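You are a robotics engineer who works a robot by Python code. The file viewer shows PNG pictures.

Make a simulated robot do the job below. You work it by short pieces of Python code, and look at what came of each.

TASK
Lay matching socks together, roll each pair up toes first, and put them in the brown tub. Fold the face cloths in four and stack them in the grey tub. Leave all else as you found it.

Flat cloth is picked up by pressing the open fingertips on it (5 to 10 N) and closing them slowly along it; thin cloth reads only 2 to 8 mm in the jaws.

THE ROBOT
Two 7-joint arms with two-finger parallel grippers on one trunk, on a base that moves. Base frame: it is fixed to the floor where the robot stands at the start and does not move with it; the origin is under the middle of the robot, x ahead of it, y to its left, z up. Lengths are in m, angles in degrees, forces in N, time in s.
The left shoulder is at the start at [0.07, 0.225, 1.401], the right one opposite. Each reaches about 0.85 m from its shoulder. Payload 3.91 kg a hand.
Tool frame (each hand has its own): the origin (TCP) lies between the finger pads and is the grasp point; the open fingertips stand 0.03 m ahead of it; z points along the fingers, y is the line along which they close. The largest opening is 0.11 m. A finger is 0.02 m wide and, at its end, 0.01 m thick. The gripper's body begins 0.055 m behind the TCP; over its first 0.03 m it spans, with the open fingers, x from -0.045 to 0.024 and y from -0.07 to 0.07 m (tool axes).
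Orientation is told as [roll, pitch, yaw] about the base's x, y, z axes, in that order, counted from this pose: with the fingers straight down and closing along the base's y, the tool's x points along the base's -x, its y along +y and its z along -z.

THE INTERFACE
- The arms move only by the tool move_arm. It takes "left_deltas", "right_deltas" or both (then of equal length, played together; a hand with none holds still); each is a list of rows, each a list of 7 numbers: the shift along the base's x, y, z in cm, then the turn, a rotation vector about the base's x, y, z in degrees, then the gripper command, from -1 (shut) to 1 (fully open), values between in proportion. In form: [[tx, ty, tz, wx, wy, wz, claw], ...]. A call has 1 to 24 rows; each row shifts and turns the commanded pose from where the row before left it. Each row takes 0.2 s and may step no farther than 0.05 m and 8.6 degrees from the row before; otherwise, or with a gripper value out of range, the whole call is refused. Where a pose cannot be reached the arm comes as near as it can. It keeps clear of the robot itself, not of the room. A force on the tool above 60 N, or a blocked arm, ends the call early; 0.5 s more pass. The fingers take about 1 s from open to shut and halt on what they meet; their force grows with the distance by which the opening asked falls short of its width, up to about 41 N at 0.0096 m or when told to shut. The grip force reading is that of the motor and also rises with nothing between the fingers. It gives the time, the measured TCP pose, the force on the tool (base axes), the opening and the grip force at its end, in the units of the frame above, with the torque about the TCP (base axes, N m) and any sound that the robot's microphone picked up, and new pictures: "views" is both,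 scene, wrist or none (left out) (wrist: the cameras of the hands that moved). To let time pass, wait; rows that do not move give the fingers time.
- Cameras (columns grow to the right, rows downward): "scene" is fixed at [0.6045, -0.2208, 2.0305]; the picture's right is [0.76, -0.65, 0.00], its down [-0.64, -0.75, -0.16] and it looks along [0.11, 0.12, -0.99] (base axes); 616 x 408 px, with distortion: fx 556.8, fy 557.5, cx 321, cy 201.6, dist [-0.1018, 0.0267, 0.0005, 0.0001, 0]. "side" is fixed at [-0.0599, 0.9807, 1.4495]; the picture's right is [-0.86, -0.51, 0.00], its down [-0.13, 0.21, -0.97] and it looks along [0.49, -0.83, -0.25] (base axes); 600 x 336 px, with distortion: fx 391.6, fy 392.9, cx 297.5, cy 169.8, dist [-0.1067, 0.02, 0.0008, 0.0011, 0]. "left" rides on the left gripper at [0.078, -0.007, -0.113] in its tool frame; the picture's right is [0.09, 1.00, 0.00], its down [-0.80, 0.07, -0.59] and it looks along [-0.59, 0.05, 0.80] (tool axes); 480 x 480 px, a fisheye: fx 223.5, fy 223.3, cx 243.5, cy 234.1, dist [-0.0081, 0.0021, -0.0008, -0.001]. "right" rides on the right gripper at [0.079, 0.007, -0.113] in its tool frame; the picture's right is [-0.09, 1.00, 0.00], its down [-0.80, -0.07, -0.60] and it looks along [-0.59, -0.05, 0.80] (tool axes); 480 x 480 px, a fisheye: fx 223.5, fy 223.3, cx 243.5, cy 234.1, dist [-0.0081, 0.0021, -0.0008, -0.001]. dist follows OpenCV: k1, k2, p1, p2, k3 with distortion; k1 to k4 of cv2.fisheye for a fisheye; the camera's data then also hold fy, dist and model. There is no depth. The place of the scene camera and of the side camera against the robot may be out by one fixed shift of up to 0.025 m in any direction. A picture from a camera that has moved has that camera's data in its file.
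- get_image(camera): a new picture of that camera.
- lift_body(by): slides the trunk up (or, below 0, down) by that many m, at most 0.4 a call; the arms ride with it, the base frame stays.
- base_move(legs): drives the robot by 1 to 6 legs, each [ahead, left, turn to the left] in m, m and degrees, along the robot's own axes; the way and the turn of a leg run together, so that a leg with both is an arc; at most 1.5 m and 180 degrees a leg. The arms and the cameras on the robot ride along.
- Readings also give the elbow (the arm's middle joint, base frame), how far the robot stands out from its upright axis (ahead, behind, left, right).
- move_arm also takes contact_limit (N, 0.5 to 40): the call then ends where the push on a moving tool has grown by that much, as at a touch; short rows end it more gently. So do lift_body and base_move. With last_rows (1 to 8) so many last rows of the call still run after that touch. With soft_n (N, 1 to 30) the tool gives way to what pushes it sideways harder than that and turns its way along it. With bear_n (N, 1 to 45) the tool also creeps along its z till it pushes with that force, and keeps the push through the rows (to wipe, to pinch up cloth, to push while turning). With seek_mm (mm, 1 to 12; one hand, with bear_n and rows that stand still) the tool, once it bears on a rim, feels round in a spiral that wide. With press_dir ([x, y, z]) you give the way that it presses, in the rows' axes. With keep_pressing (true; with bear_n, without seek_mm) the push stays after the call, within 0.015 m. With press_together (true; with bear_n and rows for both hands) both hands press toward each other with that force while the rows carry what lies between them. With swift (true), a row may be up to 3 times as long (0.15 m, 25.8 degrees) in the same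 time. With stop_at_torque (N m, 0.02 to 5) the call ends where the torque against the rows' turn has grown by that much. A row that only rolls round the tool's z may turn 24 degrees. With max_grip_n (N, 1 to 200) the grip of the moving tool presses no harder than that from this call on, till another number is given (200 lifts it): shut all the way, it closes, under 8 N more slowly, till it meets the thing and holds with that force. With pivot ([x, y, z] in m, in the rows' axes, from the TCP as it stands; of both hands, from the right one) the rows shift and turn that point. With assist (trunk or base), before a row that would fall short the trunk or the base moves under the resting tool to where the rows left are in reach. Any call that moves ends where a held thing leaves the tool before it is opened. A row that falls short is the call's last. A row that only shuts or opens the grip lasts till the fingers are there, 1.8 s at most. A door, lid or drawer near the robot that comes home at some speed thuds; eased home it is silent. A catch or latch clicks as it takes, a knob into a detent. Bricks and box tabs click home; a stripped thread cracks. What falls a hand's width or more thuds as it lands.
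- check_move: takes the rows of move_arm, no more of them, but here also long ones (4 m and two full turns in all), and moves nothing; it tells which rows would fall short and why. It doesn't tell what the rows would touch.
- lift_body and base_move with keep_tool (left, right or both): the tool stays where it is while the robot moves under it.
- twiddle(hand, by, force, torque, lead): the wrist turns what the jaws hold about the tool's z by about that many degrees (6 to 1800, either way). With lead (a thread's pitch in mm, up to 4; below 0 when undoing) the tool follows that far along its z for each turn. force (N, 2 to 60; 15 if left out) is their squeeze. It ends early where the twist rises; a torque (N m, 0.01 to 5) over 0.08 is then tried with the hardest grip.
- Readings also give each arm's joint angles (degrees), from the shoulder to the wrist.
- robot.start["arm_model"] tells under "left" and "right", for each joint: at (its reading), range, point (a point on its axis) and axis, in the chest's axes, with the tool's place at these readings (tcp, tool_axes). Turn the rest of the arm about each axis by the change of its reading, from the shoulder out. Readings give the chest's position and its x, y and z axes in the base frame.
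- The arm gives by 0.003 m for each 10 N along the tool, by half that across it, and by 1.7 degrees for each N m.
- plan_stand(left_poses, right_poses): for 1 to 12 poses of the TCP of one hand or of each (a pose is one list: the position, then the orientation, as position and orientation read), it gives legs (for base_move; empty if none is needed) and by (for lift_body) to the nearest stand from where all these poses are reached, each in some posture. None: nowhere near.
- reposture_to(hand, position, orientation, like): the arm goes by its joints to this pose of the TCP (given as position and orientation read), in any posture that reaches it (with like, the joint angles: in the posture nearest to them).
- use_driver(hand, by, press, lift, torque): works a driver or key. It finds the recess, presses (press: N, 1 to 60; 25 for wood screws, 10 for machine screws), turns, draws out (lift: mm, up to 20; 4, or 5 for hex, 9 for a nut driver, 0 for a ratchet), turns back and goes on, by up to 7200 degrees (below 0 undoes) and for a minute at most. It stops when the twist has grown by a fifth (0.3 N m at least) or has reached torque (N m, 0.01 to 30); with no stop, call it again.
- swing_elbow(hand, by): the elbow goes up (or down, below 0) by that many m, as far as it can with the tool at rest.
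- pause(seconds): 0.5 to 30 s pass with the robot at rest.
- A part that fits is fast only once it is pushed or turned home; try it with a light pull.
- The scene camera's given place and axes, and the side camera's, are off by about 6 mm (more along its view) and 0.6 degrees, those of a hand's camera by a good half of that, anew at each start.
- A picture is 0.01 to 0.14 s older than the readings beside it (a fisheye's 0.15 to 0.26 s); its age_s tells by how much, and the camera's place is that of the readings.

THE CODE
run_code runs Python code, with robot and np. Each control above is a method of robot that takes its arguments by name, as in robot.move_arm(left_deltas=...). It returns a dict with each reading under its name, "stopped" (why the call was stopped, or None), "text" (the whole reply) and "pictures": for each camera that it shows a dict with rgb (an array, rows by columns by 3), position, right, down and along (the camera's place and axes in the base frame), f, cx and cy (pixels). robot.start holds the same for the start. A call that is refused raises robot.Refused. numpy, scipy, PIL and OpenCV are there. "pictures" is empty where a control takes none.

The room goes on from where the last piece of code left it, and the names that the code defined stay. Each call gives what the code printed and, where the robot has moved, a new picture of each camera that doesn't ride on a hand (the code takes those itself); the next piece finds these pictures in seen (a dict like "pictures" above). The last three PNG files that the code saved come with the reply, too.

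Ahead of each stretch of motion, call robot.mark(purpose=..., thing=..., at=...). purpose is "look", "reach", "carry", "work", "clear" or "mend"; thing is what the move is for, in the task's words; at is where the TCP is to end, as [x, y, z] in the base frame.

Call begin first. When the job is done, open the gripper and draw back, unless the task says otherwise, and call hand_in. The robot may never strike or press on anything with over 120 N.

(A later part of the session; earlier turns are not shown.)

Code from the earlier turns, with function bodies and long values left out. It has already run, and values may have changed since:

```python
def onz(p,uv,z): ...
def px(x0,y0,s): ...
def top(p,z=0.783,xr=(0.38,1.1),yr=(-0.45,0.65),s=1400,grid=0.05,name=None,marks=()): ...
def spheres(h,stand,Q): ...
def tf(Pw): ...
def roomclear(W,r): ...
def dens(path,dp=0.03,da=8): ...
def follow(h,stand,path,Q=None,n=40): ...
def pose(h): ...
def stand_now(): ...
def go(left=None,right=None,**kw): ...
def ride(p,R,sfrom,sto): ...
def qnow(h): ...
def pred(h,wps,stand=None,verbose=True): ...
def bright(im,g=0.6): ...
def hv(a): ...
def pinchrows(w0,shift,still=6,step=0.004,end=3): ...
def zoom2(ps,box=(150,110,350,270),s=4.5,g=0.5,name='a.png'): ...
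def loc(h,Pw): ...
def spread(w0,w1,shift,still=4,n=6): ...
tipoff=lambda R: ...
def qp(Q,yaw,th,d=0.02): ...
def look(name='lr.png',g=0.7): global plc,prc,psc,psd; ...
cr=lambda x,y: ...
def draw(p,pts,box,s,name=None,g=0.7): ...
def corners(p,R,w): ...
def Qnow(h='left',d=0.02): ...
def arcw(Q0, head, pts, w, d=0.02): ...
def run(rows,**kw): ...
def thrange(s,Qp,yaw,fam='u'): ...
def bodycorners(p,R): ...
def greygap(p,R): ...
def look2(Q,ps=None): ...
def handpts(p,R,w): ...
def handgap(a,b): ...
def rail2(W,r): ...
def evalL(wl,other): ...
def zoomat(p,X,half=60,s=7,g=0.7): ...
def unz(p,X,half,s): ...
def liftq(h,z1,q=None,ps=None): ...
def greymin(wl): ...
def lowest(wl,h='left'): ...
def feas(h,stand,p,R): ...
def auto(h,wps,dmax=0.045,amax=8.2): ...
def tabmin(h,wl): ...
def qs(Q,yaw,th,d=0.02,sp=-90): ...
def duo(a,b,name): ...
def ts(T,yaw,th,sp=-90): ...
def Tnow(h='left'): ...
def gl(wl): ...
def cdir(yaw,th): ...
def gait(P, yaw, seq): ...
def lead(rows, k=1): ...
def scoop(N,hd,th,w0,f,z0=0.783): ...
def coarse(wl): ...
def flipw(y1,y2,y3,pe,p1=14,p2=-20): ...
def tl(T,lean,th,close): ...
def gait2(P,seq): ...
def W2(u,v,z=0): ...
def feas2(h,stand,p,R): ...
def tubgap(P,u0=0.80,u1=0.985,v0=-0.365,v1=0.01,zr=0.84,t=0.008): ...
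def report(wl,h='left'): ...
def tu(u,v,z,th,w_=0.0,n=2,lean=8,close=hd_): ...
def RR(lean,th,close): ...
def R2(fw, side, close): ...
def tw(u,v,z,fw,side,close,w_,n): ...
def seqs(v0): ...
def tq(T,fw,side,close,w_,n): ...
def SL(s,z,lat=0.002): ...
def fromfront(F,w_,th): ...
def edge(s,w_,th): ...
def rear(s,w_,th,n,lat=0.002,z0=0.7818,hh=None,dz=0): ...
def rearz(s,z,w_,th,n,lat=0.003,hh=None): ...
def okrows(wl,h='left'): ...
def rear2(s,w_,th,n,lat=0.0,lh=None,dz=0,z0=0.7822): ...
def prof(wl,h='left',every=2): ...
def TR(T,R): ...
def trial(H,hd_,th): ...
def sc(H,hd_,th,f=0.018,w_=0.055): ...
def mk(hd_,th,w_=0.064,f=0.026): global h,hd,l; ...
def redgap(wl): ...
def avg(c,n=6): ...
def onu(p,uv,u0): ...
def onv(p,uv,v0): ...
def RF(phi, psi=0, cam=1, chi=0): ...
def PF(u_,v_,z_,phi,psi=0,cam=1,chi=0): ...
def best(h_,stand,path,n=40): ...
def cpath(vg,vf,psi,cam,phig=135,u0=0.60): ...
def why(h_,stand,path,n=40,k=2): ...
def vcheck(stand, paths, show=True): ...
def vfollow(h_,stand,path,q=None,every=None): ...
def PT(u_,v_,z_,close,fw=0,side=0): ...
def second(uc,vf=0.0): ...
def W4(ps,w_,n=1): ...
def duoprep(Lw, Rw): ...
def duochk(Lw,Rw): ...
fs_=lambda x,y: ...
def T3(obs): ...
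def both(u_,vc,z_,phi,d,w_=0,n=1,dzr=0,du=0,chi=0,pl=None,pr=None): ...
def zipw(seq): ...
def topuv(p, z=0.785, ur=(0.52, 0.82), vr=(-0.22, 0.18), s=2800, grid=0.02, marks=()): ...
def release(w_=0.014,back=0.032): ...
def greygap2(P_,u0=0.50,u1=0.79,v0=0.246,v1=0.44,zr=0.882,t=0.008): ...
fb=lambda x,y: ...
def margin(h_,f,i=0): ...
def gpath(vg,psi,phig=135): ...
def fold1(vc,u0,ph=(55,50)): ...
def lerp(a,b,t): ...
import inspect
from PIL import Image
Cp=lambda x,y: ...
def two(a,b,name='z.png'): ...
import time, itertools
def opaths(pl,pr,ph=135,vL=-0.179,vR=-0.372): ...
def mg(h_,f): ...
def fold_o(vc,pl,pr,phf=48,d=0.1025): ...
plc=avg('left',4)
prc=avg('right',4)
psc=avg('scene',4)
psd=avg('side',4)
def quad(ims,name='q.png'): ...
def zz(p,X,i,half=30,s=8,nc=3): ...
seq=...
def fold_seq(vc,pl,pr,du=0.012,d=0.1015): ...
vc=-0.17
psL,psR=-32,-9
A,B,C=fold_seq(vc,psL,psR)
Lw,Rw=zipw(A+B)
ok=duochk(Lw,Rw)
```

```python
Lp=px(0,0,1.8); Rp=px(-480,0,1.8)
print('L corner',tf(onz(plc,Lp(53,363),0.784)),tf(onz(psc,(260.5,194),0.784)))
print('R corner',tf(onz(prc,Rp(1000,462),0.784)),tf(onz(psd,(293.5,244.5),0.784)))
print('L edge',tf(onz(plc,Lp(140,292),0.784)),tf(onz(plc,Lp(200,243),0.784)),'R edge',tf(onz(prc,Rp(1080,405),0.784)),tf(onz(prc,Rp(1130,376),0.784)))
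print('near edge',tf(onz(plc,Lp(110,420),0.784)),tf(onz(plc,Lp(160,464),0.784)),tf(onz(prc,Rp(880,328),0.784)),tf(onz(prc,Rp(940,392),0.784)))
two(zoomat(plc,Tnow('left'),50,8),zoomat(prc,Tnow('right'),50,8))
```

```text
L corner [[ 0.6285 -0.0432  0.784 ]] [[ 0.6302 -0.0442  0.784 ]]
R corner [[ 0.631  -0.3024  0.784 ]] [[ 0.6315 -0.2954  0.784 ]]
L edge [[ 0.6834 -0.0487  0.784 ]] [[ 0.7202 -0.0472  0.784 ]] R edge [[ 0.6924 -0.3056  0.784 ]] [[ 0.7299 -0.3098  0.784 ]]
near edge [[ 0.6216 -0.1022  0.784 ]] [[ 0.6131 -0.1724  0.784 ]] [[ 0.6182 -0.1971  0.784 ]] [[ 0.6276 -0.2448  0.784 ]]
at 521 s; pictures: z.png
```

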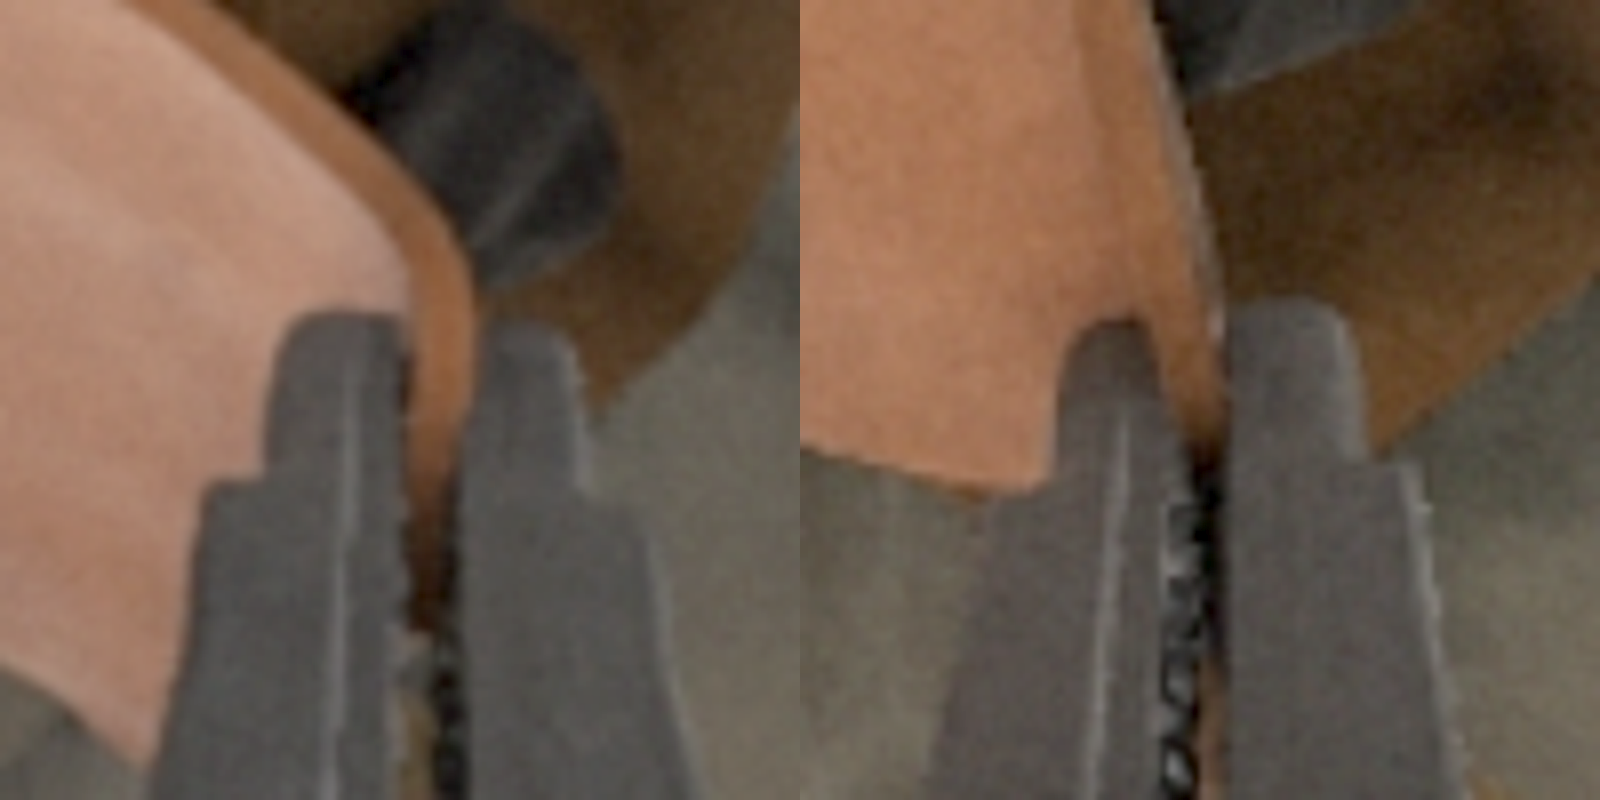

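```python
vc=-0.172
C=[both(u_,vc,z_,ph,0.1018,0,n_) for u_,z_,ph,n_ in[(0.732,0.895,48,2),(0.697,0.862,48,2),(0.667,0.823,47,2),(0.650,0.802,46,2)]]
Lw,Rw=zipw(C); ok=duochk(Lw,Rw)
if ok: go(left=Lw,right=Rw)
look()
```

```text
pred left err 0.0000 [ 43.  22. -92.  80.   4. -26.  -2.] el [0.34 0.38 1.09] {'wall': 0.375, 'rail': 0.167, 'postL': 0.322, 'back': 0.318, 'grey': 0.086, 'brown': 0.088, 'chest': 0.117}
pred right err 0.0000 [-12.  21. -12.  99.  11. -42. 108.] el [ 0.18 -0.29  1.02] {'wall': 0.121, 'rail': 0.163, 'postL': 0.593, 'back': 0.324, 'grey': 0.387, 'brown': 0.096, 'chest': 0.096}
 rows 8 handgap 0.092 grey 0.139 0.392 tub 0.069 0.074 low 0.790 0.792 handwall 0.138
 check: every row is in reach
  text: ["left joints allow a turn about the tool's z of: [220.0, -200.0]", "right joints allow a turn about the tool's z of: [80.0, -360.0]", 'stops so far: 1, the hardest at 101 N']
  left [0.6334, 0.0145, 0.8203] [50.5, -21.4, -107.7] F [-0.2, -1.3, 2.5] w 0.0027 g 41.2 q [43.1, 23.1, -92.3, 81.8, 4.9, -26.7, -2.6] el [0.338, 0.381, 1.088]
  right [0.6535, -0.1996, 0.8225] [46.7, -6.4, -90.4] F [1.8, 0.1, 0.5] w 0.0027 g 40.8 q [-12.8, 21.1, -12.5, 99.5, 12.0, -41.2, 106.8] el [0.176, -0.294, 1.017]
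  t 523.4 stand (0.112, 0.0295, 6.8, 1.2959)
at 524 s; pictures: scene, side, lr.png
```

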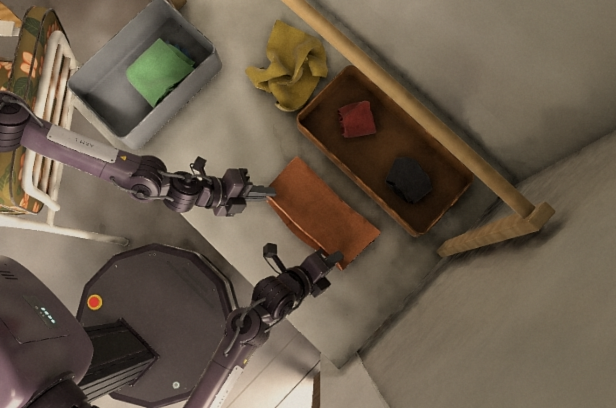

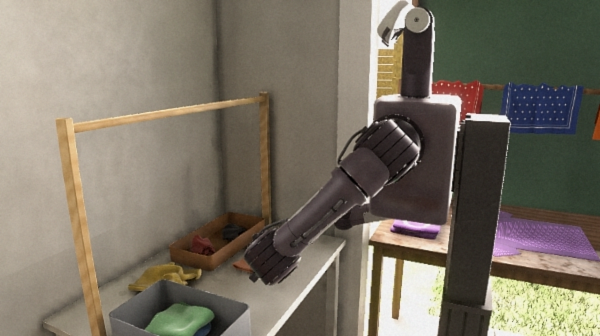

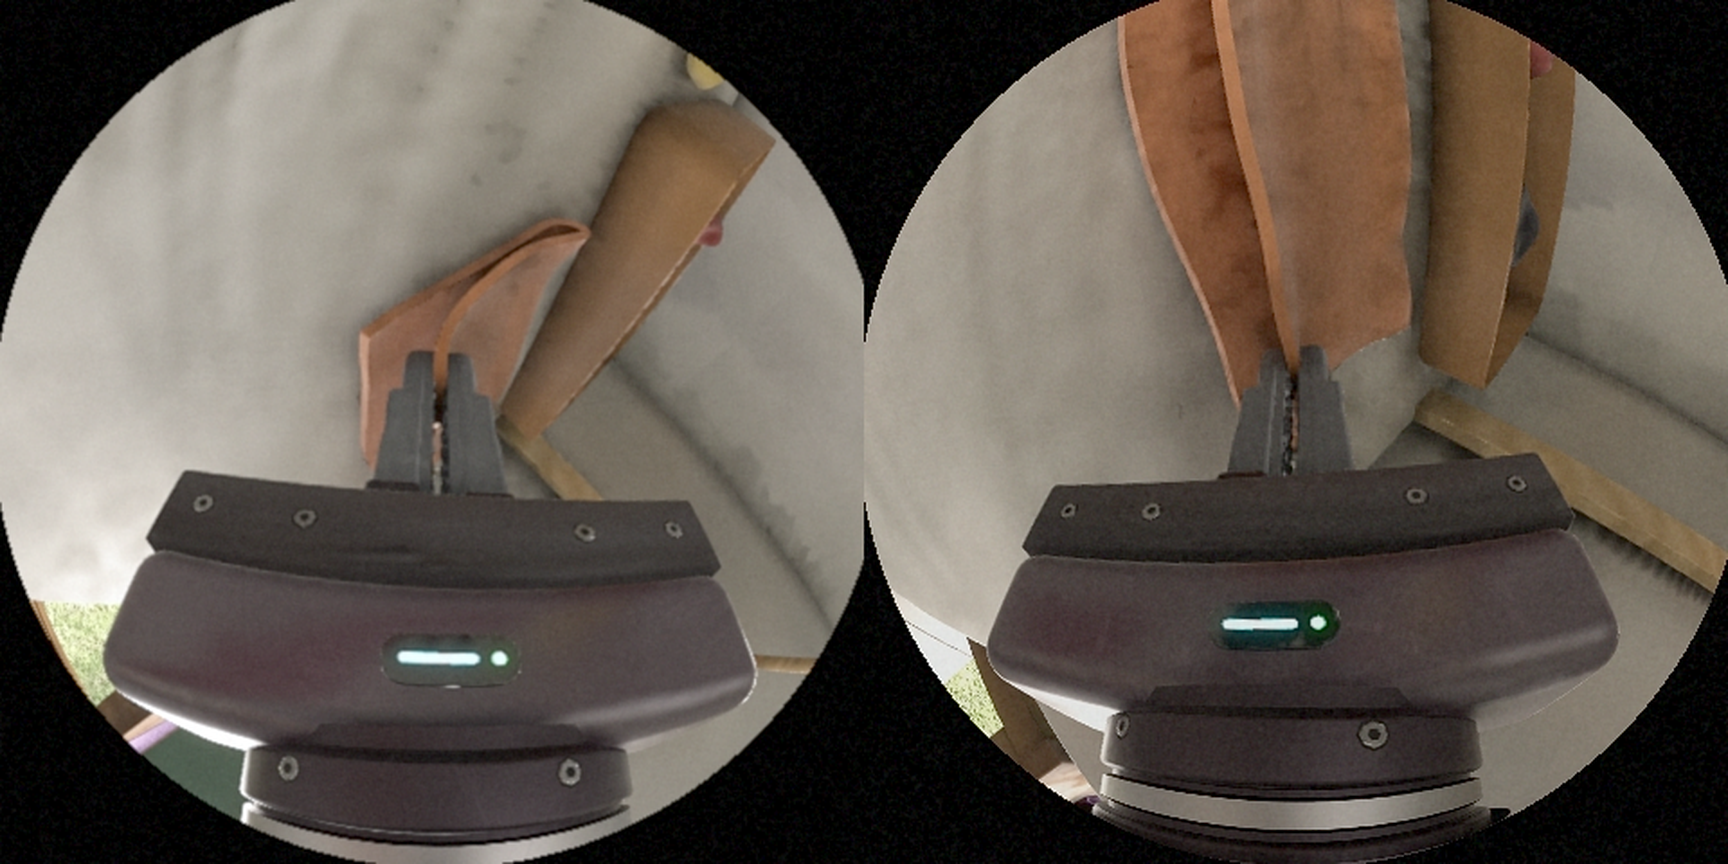

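```python
relL,relR=release()
for cl,side in((94,0),(94,8),(-86,0),(-86,8)):
    mid=(cl+6.2)/2
    path=[pose('left'),relL[-1][:2],PT(0.64,-0.10,0.87,mid,22,18),PT(0.688,-0.172,0.83,cl,0,side),PT(0.688,-0.172,0.79,cl,0,side),PT(0.688,-0.172,0.955,cl,0,side),PT(0.695,0.08,1.02,mid,8),PT(0.72,0.28,1.04,6.2,13),PT(0.765,0.322,1.0,6.2,16),PT(0.765,0.322,0.95,6.2,16),PT(0.63,0.322,0.86,6.2,22)]
    f=follow('left',stand_now(),path,Q=qnow('left'))
    print(cl,side,'e%.3f'%f['err'][0],margin('left',f),{k:round(float(v[0]),2) for k,v in f['rc'].items()})
    d=dens(path)
    for j in range(0,len(d),6): print('     ',tf(d[j][0]+0.03*d[j][1][:,2]).round(2),np.degrees(f['Q'][j,0]).round().astype(int).tolist(),tf(f['W'][j,0,2]).round(2))
```

```text
94 0 e0.068 2(j2) {'wall': 0.23, 'rail': 0.03, 'postL': 0.07, 'back': 0.26, 'grey': -0.0, 'brown': 0.11, 'chest': 0.02}
      [ 0.65 -0.07  0.8 ] [43, 22, -92, 80, 4, -26, -2] [0.38 0.34 1.09]
      [ 0.63 -0.08  0.84] [37, 18, -72, 88, -20, -48, 25] [0.36 0.32 1.07]
      [ 0.65 -0.12  0.86] [35, -10, -42, 63, -42, -71, 52] [0.36 0.18 1.06]
      [ 0.69 -0.17  0.81] [44, -21, -35, 34, -33, -68, 71] [0.39 0.13 1.11]
      [ 0.69 -0.17  0.93] [64, -21, -41, 28, -71, -59, 111] [0.44 0.13 1.19]
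      [ 0.69 -0.03  0.99] [100, -12, -117, 50, -72, 22, 127] [0.47 0.17 1.34]
      [0.7  0.14 1.03] [113, 19, -123, 82, -64, 16, 94] [0.45 0.33 1.4 ]
      [0.74 0.29 1.03] [119, 34, -137, 82, -53, 18, 48] [0.41 0.4  1.41]
      [0.72 0.32 0.92] [108, 39, -140, 85, -40, 5, 47] [0.41 0.43 1.36]
94 8 e0.054 2(j2) {'wall': 0.24, 'rail': 0.03, 'postL': 0.07, 'back': 0.26, 'grey': -0.0, 'brown': 0.1, 'chest': 0.02}
      [ 0.65 -0.07  0.8 ] [43, 22, -92, 80, 4, -26, -2] [0.38 0.34 1.09]
      [ 0.63 -0.08  0.84] [37, 18, -72, 88, -20, -48, 25] [0.36 0.32 1.07]
      [ 0.65 -0.12  0.86] [34, -10, -40, 63, -43, -69, 52] [0.36 0.18 1.06]
      [ 0.69 -0.17  0.81] [52, -21, -37, 24, -44, -56, 81] [0.41 0.13 1.14]
      [ 0.69 -0.17  0.93] [69, -21, -54, 25, -71, -39, 115] [0.44 0.12 1.21]
      [ 0.69 -0.03  0.99] [106, -10, -127, 58, -59, 31, 136] [0.47 0.18 1.37]
      [0.7  0.14 1.03] [121, 13, -137, 85, -50, 25, 103] [0.44 0.3  1.44]
      [0.74 0.29 1.03] [123, 30, -145, 83, -46, 21, 53] [0.41 0.39 1.43]
      [0.72 0.32 0.92] [110, 37, -145, 85, -37, 6, 50] [0.42 0.42 1.37]
-86 0 e0.065 2(j2) {'wall': 0.23, 'rail': 0.03, 'postL': 0.07, 'back': 0.26, 'grey': -0.0, 'brown': 0.11, 'chest': 0.03}
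      [ 0.65 -0.07  0.8 ] [43, 22, -92, 80, 4, -26, -2] [0.38 0.34 1.09]
      [ 0.63 -0.09  0.85] [55, 17, -86, 85, -36, -37, 1] [0.42 0.31 1.13]
      [ 0.67 -0.14  0.85] [62, -21, -62, 24, -62, -38, -50] [0.43 0.12 1.18]
      [ 0.69 -0.17  0.82] [47, -21, -35, 32, -38, -68, -104] [0.4  0.13 1.12]
      [ 0.69 -0.14  0.96] [92, -21, -109, 38, -69, 15, -25] [0.46 0.12 1.3 ]
      [0.69 0.02 1.01] [102, 3, -111, 65, -73, 14, 6] [0.48 0.24 1.35]
      [0.71 0.19 1.03] [104, 31, -107, 81, -75, 5, 30] [0.44 0.39 1.35]
      [0.77 0.32 1.  ] [99, 40, -109, 69, -66, 4, 30] [0.42 0.42 1.33]
      [0.68 0.32 0.89] [89, 55, -113, 93, -50, -14, 35] [0.37 0.48 1.28]
-86 8 e0.059 2(j2) {'wall': 0.24, 'rail': 0.03, 'postL': 0.07, 'back': 0.26, 'grey': -0.0, 'brown': 0.1, 'chest': 0.04}
      [ 0.65 -0.07  0.8 ] [43, 22, -92, 80, 4, -26, -2] [0.38 0.34 1.09]
      [ 0.63 -0.09  0.85] [55, 17, -86, 85, -36, -37, 1] [0.42 0.31 1.13]
      [ 0.67 -0.14  0.85] [69, -17, -89, 33, -60, -12, -30] [0.45 0.14 1.2 ]
      [ 0.69 -0.17  0.82] [52, -21, -32, 23, -45, -60, -100] [0.41 0.13 1.14]
      [ 0.69 -0.14  0.96] [93, -21, -117, 37, -63, 27, -21] [0.46 0.12 1.3 ]
      [0.69 0.02 1.01] [104, 4, -115, 68, -68, 17, 9] [0.48 0.25 1.36]
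      [0.71 0.19 1.03] [107, 30, -113, 82, -71, 8, 32] [0.44 0.38 1.37]
      [0.77 0.32 1.  ] [102, 39, -115, 70, -63, 7, 33] [0.42 0.42 1.34]
      [0.68 0.32 0.89] [93, 54, -119, 93, -47, -12, 37] [0.37 0.48 1.3 ]
at 524 s; pictures: none, as the robot has not moved
```

```python
psc=avg('scene',10); psd=avg('side',10)
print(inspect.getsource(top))
im=topuv(psc,z=0.79,ur=(0.76,1.05),vr=(-0.02,0.29),s=3000,grid=0.02)
print(type(im))
try: im.save('yt.png')
except Exception as e: print(e)
two(zoomat(psd,W2(0.9,0.14,0.8),45,10),zoomat(psc,W2(0.9,0.14,0.8),56.25 if False else 45,10))
```

```text
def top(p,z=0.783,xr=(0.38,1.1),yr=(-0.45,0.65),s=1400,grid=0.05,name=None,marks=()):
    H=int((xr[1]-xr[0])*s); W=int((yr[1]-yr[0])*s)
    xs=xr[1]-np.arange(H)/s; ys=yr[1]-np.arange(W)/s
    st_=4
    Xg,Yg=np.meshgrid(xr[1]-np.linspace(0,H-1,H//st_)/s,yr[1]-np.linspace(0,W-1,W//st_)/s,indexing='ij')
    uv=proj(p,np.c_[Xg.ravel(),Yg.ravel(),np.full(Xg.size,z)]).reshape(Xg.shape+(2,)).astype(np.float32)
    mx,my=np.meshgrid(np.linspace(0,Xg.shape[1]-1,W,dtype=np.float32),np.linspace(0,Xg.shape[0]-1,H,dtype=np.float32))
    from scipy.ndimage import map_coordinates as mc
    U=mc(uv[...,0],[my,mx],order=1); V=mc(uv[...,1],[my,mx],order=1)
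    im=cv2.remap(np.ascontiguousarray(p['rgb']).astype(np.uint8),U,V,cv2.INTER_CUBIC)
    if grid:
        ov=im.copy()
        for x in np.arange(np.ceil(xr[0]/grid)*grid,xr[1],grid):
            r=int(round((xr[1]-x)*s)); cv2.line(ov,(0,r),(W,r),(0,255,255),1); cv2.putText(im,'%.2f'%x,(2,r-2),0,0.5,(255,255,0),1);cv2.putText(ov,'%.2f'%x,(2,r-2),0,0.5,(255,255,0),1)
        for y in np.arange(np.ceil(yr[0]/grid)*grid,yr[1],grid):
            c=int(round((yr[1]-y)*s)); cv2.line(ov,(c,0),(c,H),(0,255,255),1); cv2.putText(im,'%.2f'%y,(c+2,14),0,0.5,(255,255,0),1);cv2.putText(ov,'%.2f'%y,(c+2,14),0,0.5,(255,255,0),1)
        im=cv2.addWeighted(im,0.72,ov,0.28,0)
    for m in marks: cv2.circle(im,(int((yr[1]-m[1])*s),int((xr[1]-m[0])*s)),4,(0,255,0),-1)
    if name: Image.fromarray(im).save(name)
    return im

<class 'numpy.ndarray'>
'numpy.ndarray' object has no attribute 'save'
at 524 s; pictures: z.png
```

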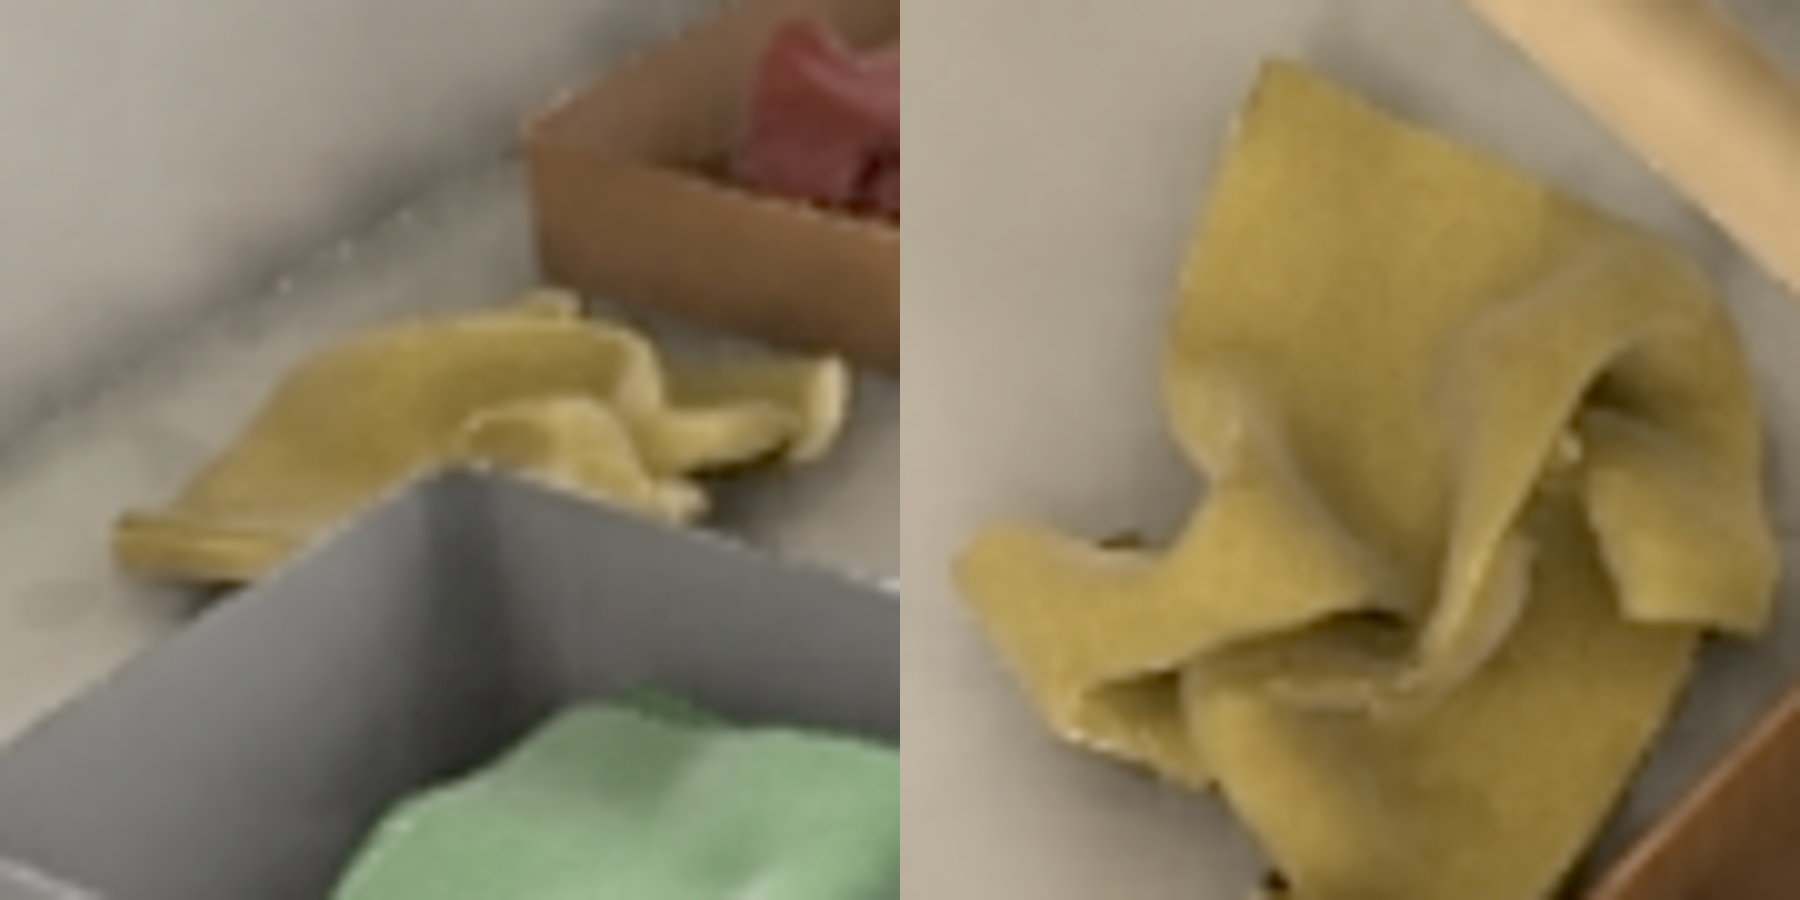

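```python
im=topuv(psc,z=0.795,ur=(0.76,1.05),vr=(-0.02,0.29),s=3000,grid=0.02)
im2=topuv(psc,z=0.795,ur=(0.76,1.05),vr=(-0.02,0.29),s=3000,grid=0)
two(bright(im,0.75),bright(im2,0.75))
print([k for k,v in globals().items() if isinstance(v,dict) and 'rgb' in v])
```

```text
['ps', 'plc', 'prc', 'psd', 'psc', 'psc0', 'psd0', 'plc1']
at 524 s; pictures: z.png
```

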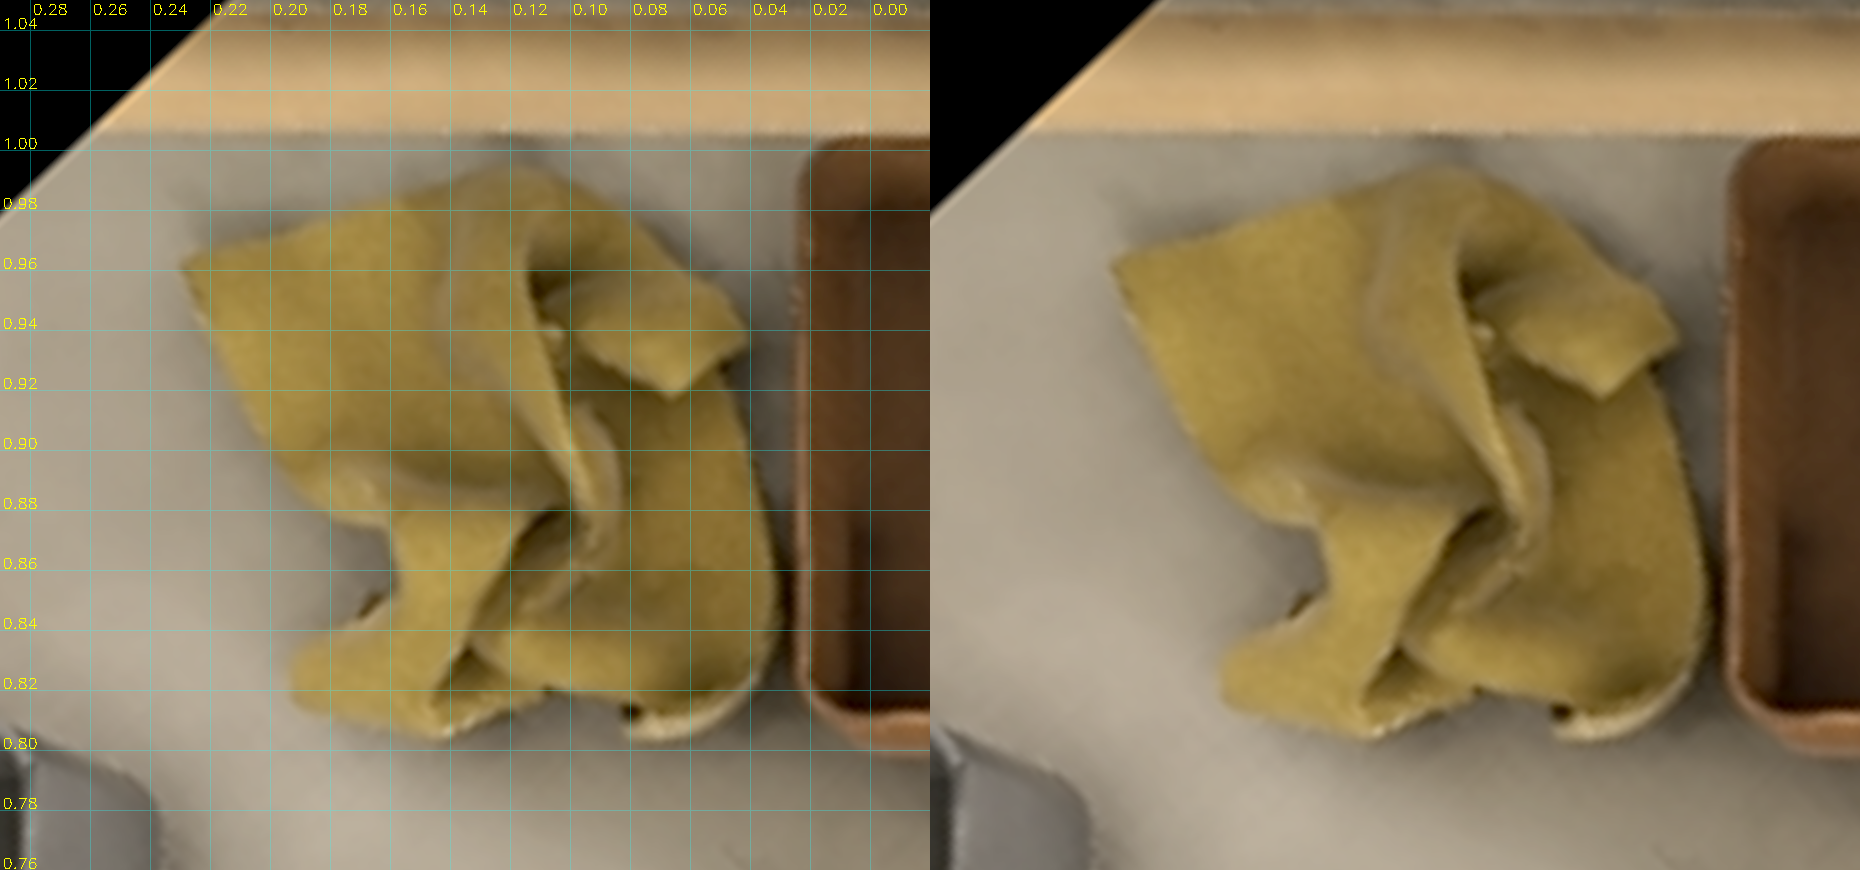

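```python
s0=stand_now()
for x,y,hd,z in[(0.112,0.0295,-3,1.296),(0.112,0.0295,-8,1.296),(0.112,0.0295,-13,1.296),(0.15,0.0,0,1.296),(0.15,0.0,-6,1.296),(0.17,-0.03,6.8,1.296),(0.20,-0.03,6.8,1.296),(0.112,0.0295,6.8,1.15)]:
    S=(x,y,hd,z); out=[]
    for fw in(0,8):
        cl=94
        pre=PT(0.66,-0.07,0.88,50,15,15)
        f0=follow('left',s0,[pose('left'),relL[-1][:2],pre],Q=qnow('left'))
        path=[ride(*pre,s0,S),PT(0.688,-0.172,0.83,cl,fw,0),PT(0.688,-0.172,0.79,cl,fw,0),PT(0.688,-0.172,0.955,cl,fw,0)]
        f=follow('left',S,path,Q=f0['Q'][-1])
        out.append('fw%d e%.3f %s c%.2f %s'%(fw,f['err'][0],margin('left',f),f['rc']['chest'][0],np.degrees(f['Q'][-1,0]).round().astype(int).tolist()))
    print(S,' | '.join(out))
```

```text
(0.112, 0.0295, -3, 1.296) fw0 e0.022 2(j2) c0.04 [68, -21, -15, 18, -67, -82, 100] | fw8 e0.007 2(j2) c0.02 [44, -21, -26, 55, -11, -97, 51]
(0.112, 0.0295, -8, 1.296) fw0 e0.001 2(j2) c0.03 [48, -21, -11, 50, -26, -102, 60] | fw8 e0.000 5(j2) c0.03 [46, -18, -13, 54, -49, -100, 82]
(0.112, 0.0295, -13, 1.296) fw0 e0.000 4(j2) c0.04 [50, -19, 4, 48, -60, -108, 88] | fw8 e0.000 7(j2) c0.03 [42, -16, -8, 61, -52, -104, 84]
(0.15, 0.0, 0, 1.296) fw0 e0.020 2(j2) c0.03 [67, -21, -20, 21, -82, -79, 114] | fw8 e0.000 2(j2) c0.01 [36, -21, -25, 66, -25, -102, 61]
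(0.15, 0.0, -6, 1.296) fw0 e0.000 2(j2) c0.01 [37, -21, -13, 66, -26, -109, 58] | fw8 e0.000 2(j2) c0.00 [35, -21, -11, 68, -53, -108, 82]
(0.17, -0.03, 6.8, 1.296) fw0 e0.038 2(j2) c0.02 [65, -21, -39, 28, -82, -61, 117] | fw8 e0.000 2(j2) c-0.01 [33, -21, -37, 70, 0, -103, 39]
(0.2, -0.03, 6.8, 1.296) fw0 e0.055 2(j2) c0.01 [49, -21, -28, 46, -82, -81, 114] | fw8 e0.000 2(j2) c-0.02 [28, -21, -34, 77, -18, -106, 54]
(0.112, 0.0295, 6.8, 1.15) fw0 e0.055 2(j2) c0.03 [117, -21, -125, 51, -54, 45, 170] | fw8 e0.042 2(j2) c0.03 [106, -21, -100, 42, -79, 15, 152]
at 524 s; pictures: none, as the robot has not moved
```

```python
for hd in(-10,-15,-20):
    S=(0.112,0.0295,hd,1.296)
    tgt=ride(*PT(0.688,-0.172,0.85,94),S,s0); tt=tf(tgt[0])
    for name,cl in(('+94',94),('-86',-86)):
      for hz in(0.86,0.93):
        clr=cl+(6.8-hd)   # closing as seen at the present stand
        mid=PT(0.64,(tt[1]-0.06)/2,hz,(clr+6.2)/2,18,14)
        pre=ride(*PT(0.685,-0.172,hz,cl),S,s0)
        f0=follow('left',s0,[pose('left'),relL[-1][:2],mid,pre],Q=qnow('left'))
        path=[ride(*pre,s0,S),PT(0.688,-0.172,0.79,cl),PT(0.688,-0.172,0.955,cl)]
        f=follow('left',S,path,Q=f0['Q'][-1])
        print(hd,name,hz,'pre at',tt[:2].round(2),'e%.3f %s'%(f0['err'][0],margin('left',f0)),'grey %.2f'%f0['rc']['grey'][0],'| e%.3f %s c%.2f'%(f['err'][0],margin('left',f),f['rc']['chest'][0]),np.degrees(f['Q'][0,0]).round().astype(int).tolist(),np.degrees(f['Q'][-1,0]).round().astype(int).tolist())
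```

```text
-10 +94 0.86 pre at [0.72 0.  ] e0.000 8(j2) grey 0.09 | e0.000 3(j2) c0.04 [49, -15, -16, 36, -41, -86, 76] [52, -20, -1, 44, -55, -104, 85]
-10 +94 0.93 pre at [0.72 0.  ] e0.000 2(j5) grey 0.09 | e0.000 3(j2) c0.04 [49, -18, -6, 46, -47, -100, 79] [53, -20, -1, 42, -58, -103, 88]
-10 -86 0.86 pre at [0.72 0.  ] e0.027 2(j2) grey 0.09 | e0.015 2(j2) c0.06 [83, -21, -144, 25, -55, 41, -13] [97, -16, -133, 38, -64, 39, -16]
-10 -86 0.93 pre at [0.72 0.  ] e0.001 2(j2) grey 0.09 | e0.015 2(j2) c0.06 [85, -21, -114, 14, -79, 20, -38] [97, -16, -133, 38, -64, 39, -16]
-15 +94 0.86 pre at [0.72 0.05] e0.000 13(j2) grey 0.09 | e0.000 4(j6) c0.04 [46, -10, -11, 41, -54, -88, 88] [49, -19, 9, 49, -66, -111, 92]
-15 +94 0.93 pre at [0.72 0.05] e0.000 2(j5) grey 0.09 | e0.000 5(j2) c0.03 [43, -16, -1, 56, -48, -105, 77] [45, -18, 3, 56, -52, -109, 80]
-15 -86 0.86 pre at [0.72 0.05] e0.000 8(j5) grey 0.09 | e0.002 2(j3) c0.06 [76, -10, -95, 20, -76, -2, -41] [94, -3, -116, 44, -74, 21, -22]
-15 -86 0.93 pre at [0.72 0.05] e0.000 2(j5) grey 0.09 | e0.002 2(j5) c0.06 [84, -3, -96, 36, -82, 1, -32] [94, -3, -116, 44, -74, 21, -22]
-20 +94 0.86 pre at [0.71 0.11] e0.000 3(j5) grey 0.09 | e0.000 2(j5) c0.03 [48, -4, -9, 41, -74, -86, 107] [41, -16, 8, 65, -50, -113, 76]
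-20 +94 0.93 pre at [0.71 0.11] e0.000 2(j5) grey 0.09 | e0.000 2(j5) c0.08 [84, 8, -95, 49, -82, 0, 154] [89, 9, -100, 51, -82, 6, 157]
-20 -86 0.86 pre at [0.71 0.11] e0.000 7(j5) grey 0.09 | e0.000 2(j5) c0.08 [75, 5, -92, 39, -77, -6, -33] [89, 9, -99, 51, -82, 5, -24]
-20 -86 0.93 pre at [0.71 0.11] e0.000 2(j5) grey 0.09 | e0.000 2(j5) c0.08 [84, 8, -95, 49, -82, 0, -26] [89, 9, -100, 51, -82, 6, -23]
at 524 s; pictures: none, as the robot has not moved
```

```python
t0=time.time(); res=[]
for x,y in((0.112,0.0295),(0.16,0.02)):
  for hd in(-10,-15,-20):
    for dz in(0,0.08):
      S=(x,y,hd,1.296+dz)
      for fw in(0,6):
        for hz in(0.86,0.92):
          cl=94; clr=cl+(6.8-hd)
          pre=ride(*PT(0.685,-0.172,hz+dz,cl,fw),S,s0); tt=tf(pre[0])
          mid=PT((0.63+tt[0])/2,(tt[1]-0.06)/2,hz,(clr+6.2)/2,20,14)
          f0=follow('left',s0,[pose('left'),relL[-1][:2],mid,pre],Q=qnow('left'))
          f=follow('left',S,[ride(*pre,s0,S),PT(0.688,-0.172,0.79,cl,fw),PT(0.688,-0.172,0.955,cl,fw)],Q=f0['Q'][-1])
          res.append((min(mg('left',f0),mg('left',f))-1000*max(f0['err'][0],f['err'][0]),S,fw,hz,margin('left',f0),margin('left',f),round(float(f['rc']['chest'][0]),2),np.degrees(f['Q'][-1,0]).round().astype(int).tolist()))
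for r in sorted(res,key=lambda r:-r[0])[:12]: print(round(r[0],1),*r[1:])
print(time.time()-t0)
```

```text
14.0 (0.112, 0.0295, -20, 1.3760000000000001) 6 0.86 15(j5) 14(j5) 0.05 [41, -5, -8, 54, -70, -92, 104]
11.7 (0.16, 0.02, -15, 1.3760000000000001) 6 0.86 14(j2) 12(j2) 0.01 [30, -11, -11, 68, -56, -99, 90]
10.0 (0.16, 0.02, -10, 1.3760000000000001) 6 0.86 11(j2) 10(j2) 0.01 [32, -13, -19, 64, -45, -96, 82]
9.2 (0.16, 0.02, -20, 1.3760000000000001) 6 0.86 11(j5) 9(j5) 0.01 [30, -12, 0, 69, -75, -105, 103]
7.9 (0.16, 0.02, -15, 1.3760000000000001) 0 0.86 10(j2) 8(j2) 0.02 [34, -15, -2, 60, -63, -103, 92]
6.4 (0.112, 0.0295, -15, 1.296) 6 0.86 15(j2) 6(j2) 0.03 [42, -17, -2, 61, -56, -107, 86]
6.4 (0.16, 0.02, -10, 1.3760000000000001) 0 0.86 8(j2) 6(j2) 0.01 [37, -16, -10, 54, -56, -98, 87]
5.0 (0.112, 0.0295, -10, 1.296) 6 0.86 11(j2) 5(j2) 0.03 [45, -18, -10, 56, -45, -102, 78]
4.9 (0.112, 0.0295, -10, 1.296) 0 0.92 6(j2) 5(j2) 0.05 [59, -18, -1, 32, -72, -99, 102]
4.5 (0.112, 0.0295, -10, 1.296) 6 0.92 7(j2) 5(j2) 0.04 [49, -18, -6, 50, -61, -102, 92]
4.5 (0.112, 0.0295, -15, 1.296) 0 0.86 13(j2) 4(j2) 0.04 [48, -19, 8, 51, -62, -110, 89]
3.9 (0.16, 0.02, -10, 1.3760000000000001) 6 0.92 4(j2) 4(j2) 0.0 [37, -13, -17, 58, -63, -95, 98]
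3.600327730178833
at 524 s; pictures: none, as the robot has not moved
```

```python
S=(0.112,0.0295,-15,1.296); s0=stand_now()
preL=ride(*PT(0.683,-0.172,0.865,94,5),S,s0)
midL=PT(0.655,-0.02,0.865,61,20,14)
parkR=PF(0.56,-0.15,0.89,48,8)
relL,relR=release()
Lw,Rw=duoprep(relL+[(*midL,0.04,1),(*preL,0.06,1)],relR+[(*PF(0.585,-0.225,0.865,47,0),0.02,1),(*parkR,0.03,1)])
print([w[3] for w in Lw]); ok=duochk(Lw,Rw)
fl=pred('left',Lw,verbose=False); fr_=pred('right',Rw,verbose=False); print(margin('left',fl),margin('right',fr_))
for hd in(6.8,0,-8,-15,-18):
    Sx=(0.112,0.0295,hd,1.296); o={}
    for h_,f in(('left',fl),('right',fr_)):
        W_,r_,L_=spheres(h_,Sx,f['Q'][-1]); o[h_]={k:round(float(v[0]),2) for k,v in roomclear(W_,r_).items() if v[0]<0.2}
    print(hd,o,tf(ride(*parkR,s0,Sx)[0]).round(2))
```

```text
[1, 1, 2, 9, 8]
pred left err 0.0000 [ 39.  -9. -15.  55. -43. -91.  79.] el [0.36 0.23 1.08] {'wall': 0.37, 'rail': 0.098, 'postL': 0.304, 'back': 0.303, 'grey': 0.087, 'brown': 0.094, 'chest': 0.031}
pred right err 0.0000 [-31.  21. -12. 127.   1. -44. 113.] el [ 0.1  -0.3   1.04] {'wall': 0.137, 'rail': 0.303, 'postL': 0.613, 'back': 0.431, 'grey': 0.329, 'brown': 0.156, 'chest': 0.097}
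 rows 21 handgap 0.068 grey 0.126 0.329 tub 0.069 0.136 low 0.785 0.787 handwall 0.138
 check: every row is in reach
14(j2) 17(j4)
6.8 {'left': {'rail': 0.1, 'grey': 0.14, 'brown': 0.09}, 'right': {'wall': 0.19}} [ 0.54 -0.15  0.91]
0 {'left': {'rail': 0.1, 'grey': 0.17, 'brown': 0.09}, 'right': {'wall': 0.18}} [ 0.51 -0.2   0.91]
-8 {'left': {'rail': 0.11, 'grey': 0.18, 'brown': 0.1}, 'right': {'wall': 0.13}} [ 0.48 -0.26  0.91]
-15 {'left': {'wall': 0.19, 'rail': 0.12, 'grey': 0.2, 'brown': 0.11}, 'right': {'wall': 0.1}} [ 0.44 -0.3   0.91]
-18 {'left': {'wall': 0.16, 'rail': 0.13, 'brown': 0.12}, 'right': {'wall': 0.08}} [ 0.43 -0.32  0.91]
at 524 s; pictures: scene, side
```

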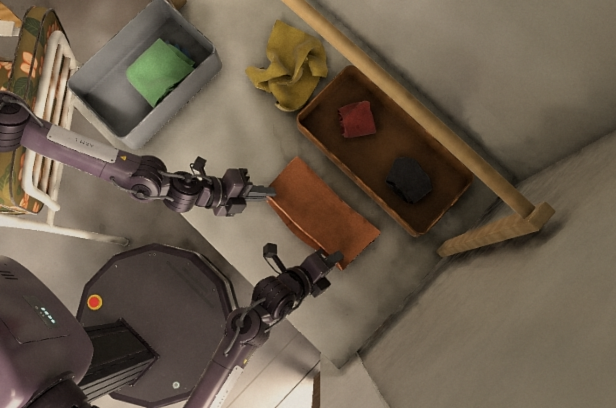

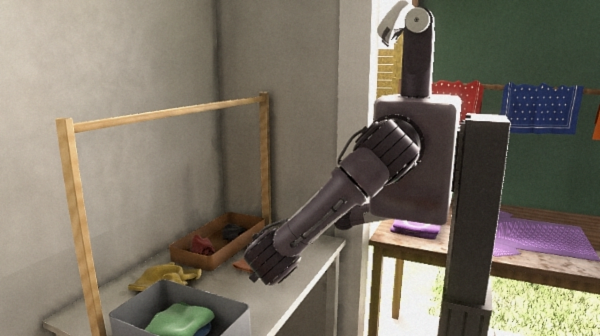

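```python
relL,relR=release(0.014,0.04)
robot.mark(purpose='clear',thing='orange face cloth',at=list(relL[-1][0]))
go(left=relL,right=relR)
look()
```

```text
text: ["left joints allow a turn about the tool's z of: [220.0, -230.0]", "right joints allow a turn about the tool's z of: [80.0, -360.0]", 'stops so far: 1, the hardest at 101 N']
  left [0.6, 0.0277, 0.8393] [50.5, -21.4, -107.7] F [-0.3, 0.9, 1.3] w 0.0139 g 0.0 q [43.2, 29.4, -94.2, 92.4, 7.0, -31.0, -3.3] el [0.325, 0.411, 1.097]
  right [0.6187, -0.1981, 0.844] [46.3, -6.0, -90.4] F [1.7, -1.0, 0.7] w 0.0136 g 0.0 q [-19.7, 23.1, -11.8, 108.7, 13.8, -44.1, 106.9] el [0.146, -0.308, 1.027]
  t 526.0 stand (0.112, 0.0295, 6.8, 1.2952)
at 526 s; pictures: scene, side, lr.png
```

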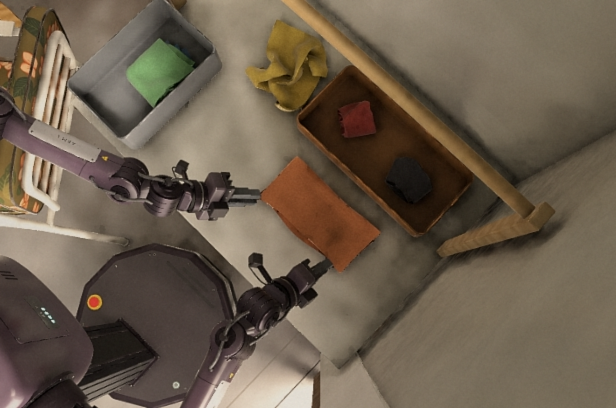

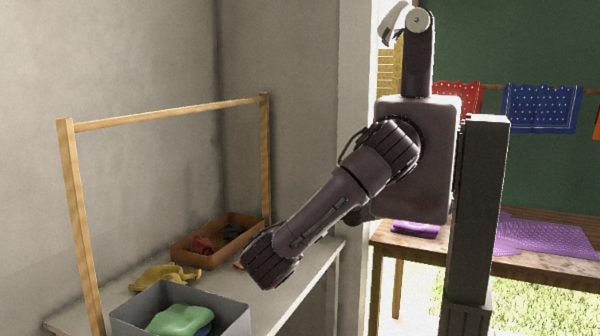

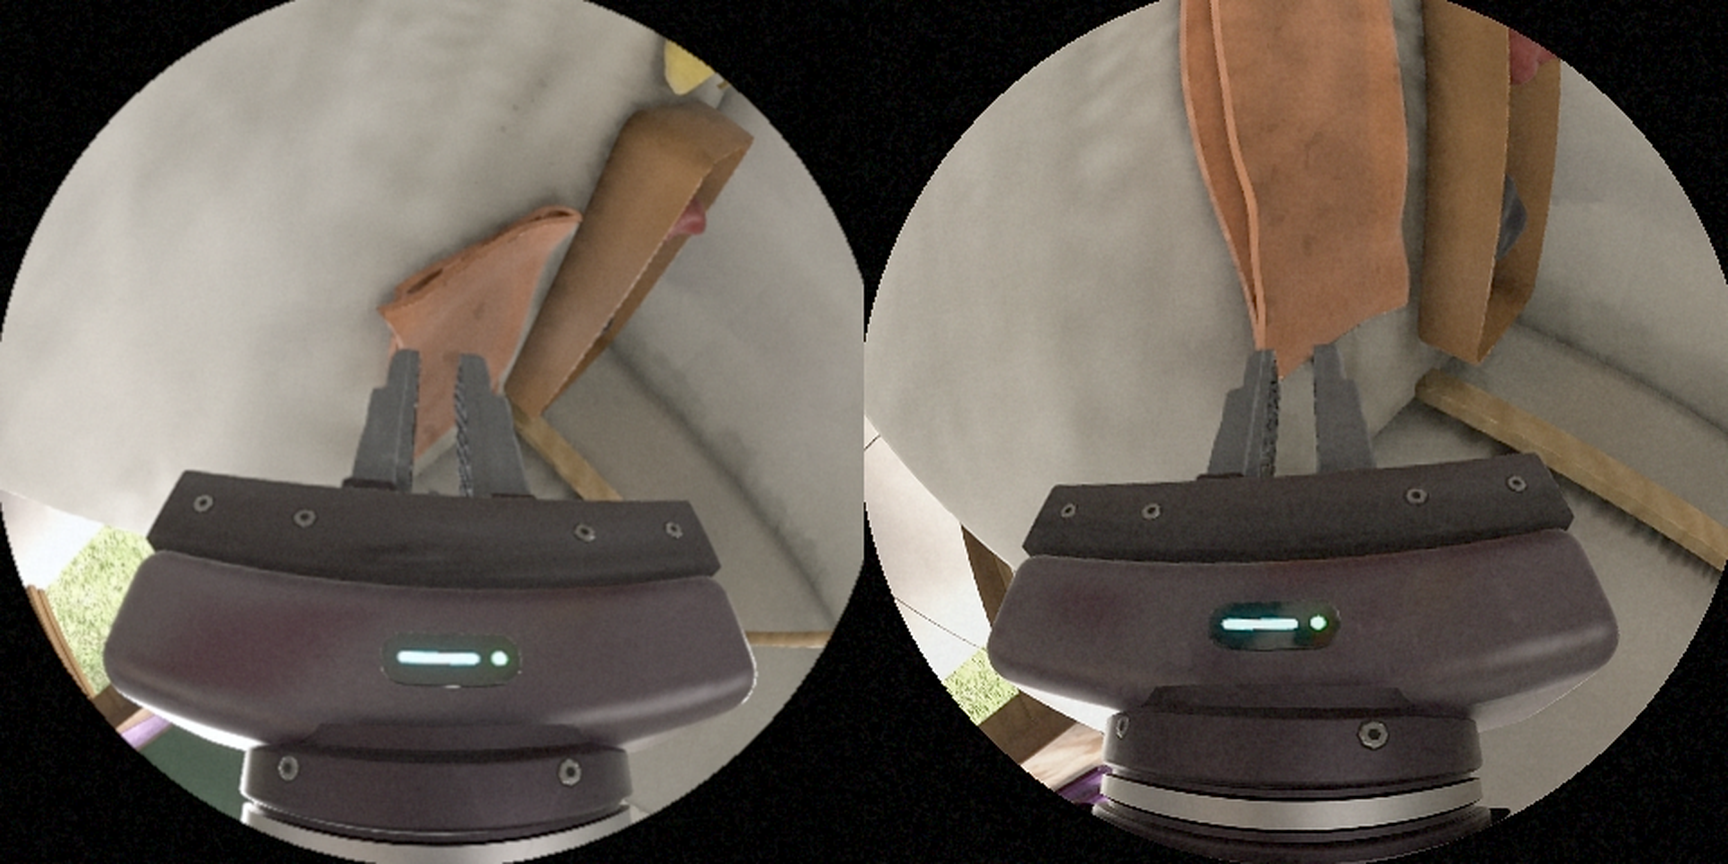

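```python
psc=avg('scene',6)
Image.fromarray(np.asarray(bright(topuv(psc,z=0.79,ur=(0.58,0.81),vr=(-0.34,0.0),s=3600,grid=0.02),0.8)).astype(np.uint8)).save('ot.png')
midL=PT(0.655,-0.01,0.865,61,20,14)
Lw,Rw=duoprep([(*midL,0.04,1),(*preL,0.06,1)],[(*PF(0.585,-0.225,0.865,47,0),0.02,1),(*parkR,0.03,1)])
ok=duochk(Lw,Rw)
robot.mark(purpose='reach',thing='orange face cloth, middle for the second fold',at=list(PT(0.688,-0.172,0.79,94,5)[0]))
if ok: go(left=Lw,right=Rw)
look()
```

```text
pred left err 0.0000 [ 40.  -9. -15.  53. -50. -90.  86.] el [0.37 0.24 1.08] {'wall': 0.379, 'rail': 0.098, 'postL': 0.298, 'back': 0.303, 'grey': 0.096, 'brown': 0.094, 'chest': 0.037}
pred right err 0.0000 [-31.  22. -12. 127.   1. -45. 113.] el [ 0.1  -0.31  1.04] {'wall': 0.142, 'rail': 0.303, 'postL': 0.613, 'back': 0.466, 'grey': 0.329, 'brown': 0.191, 'chest': 0.098}
 rows 17 handgap 0.075 grey 0.123 0.329 tub 0.069 0.171 low 0.804 0.809 handwall 0.143
 check: every row is in reach
  text: ["left joints allow a turn about the tool's z of: [360.0, -160.0]", "right joints allow a turn about the tool's z of: [70.0, -330.0]", 'stops so far: 1, the hardest at 101 N']
  left [0.7016, 0.1285, 0.8944] [0.3, -5.3, 26.1] F [-1.5, -1.1, 1.7] w 0.0609 g 0.1 q [39.2, -8.5, -14.4, 55.0, -49.1, -91.0, 85.2] el [0.363, 0.235, 1.08]
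  right [0.5523, -0.0948, 0.9097] [48.1, 5.0, -77.8] F [1.4, -1.0, 1.2] w 0.0286 g 0.1 q [-30.3, 21.8, -13.1, 127.0, 2.3, -44.9, 111.9] el [0.096, -0.307, 1.045]
  t 530.6 stand (0.112, 0.0295, 6.8, 1.2962)
at 531 s; pictures: scene, side, ot.png, lr.png
```

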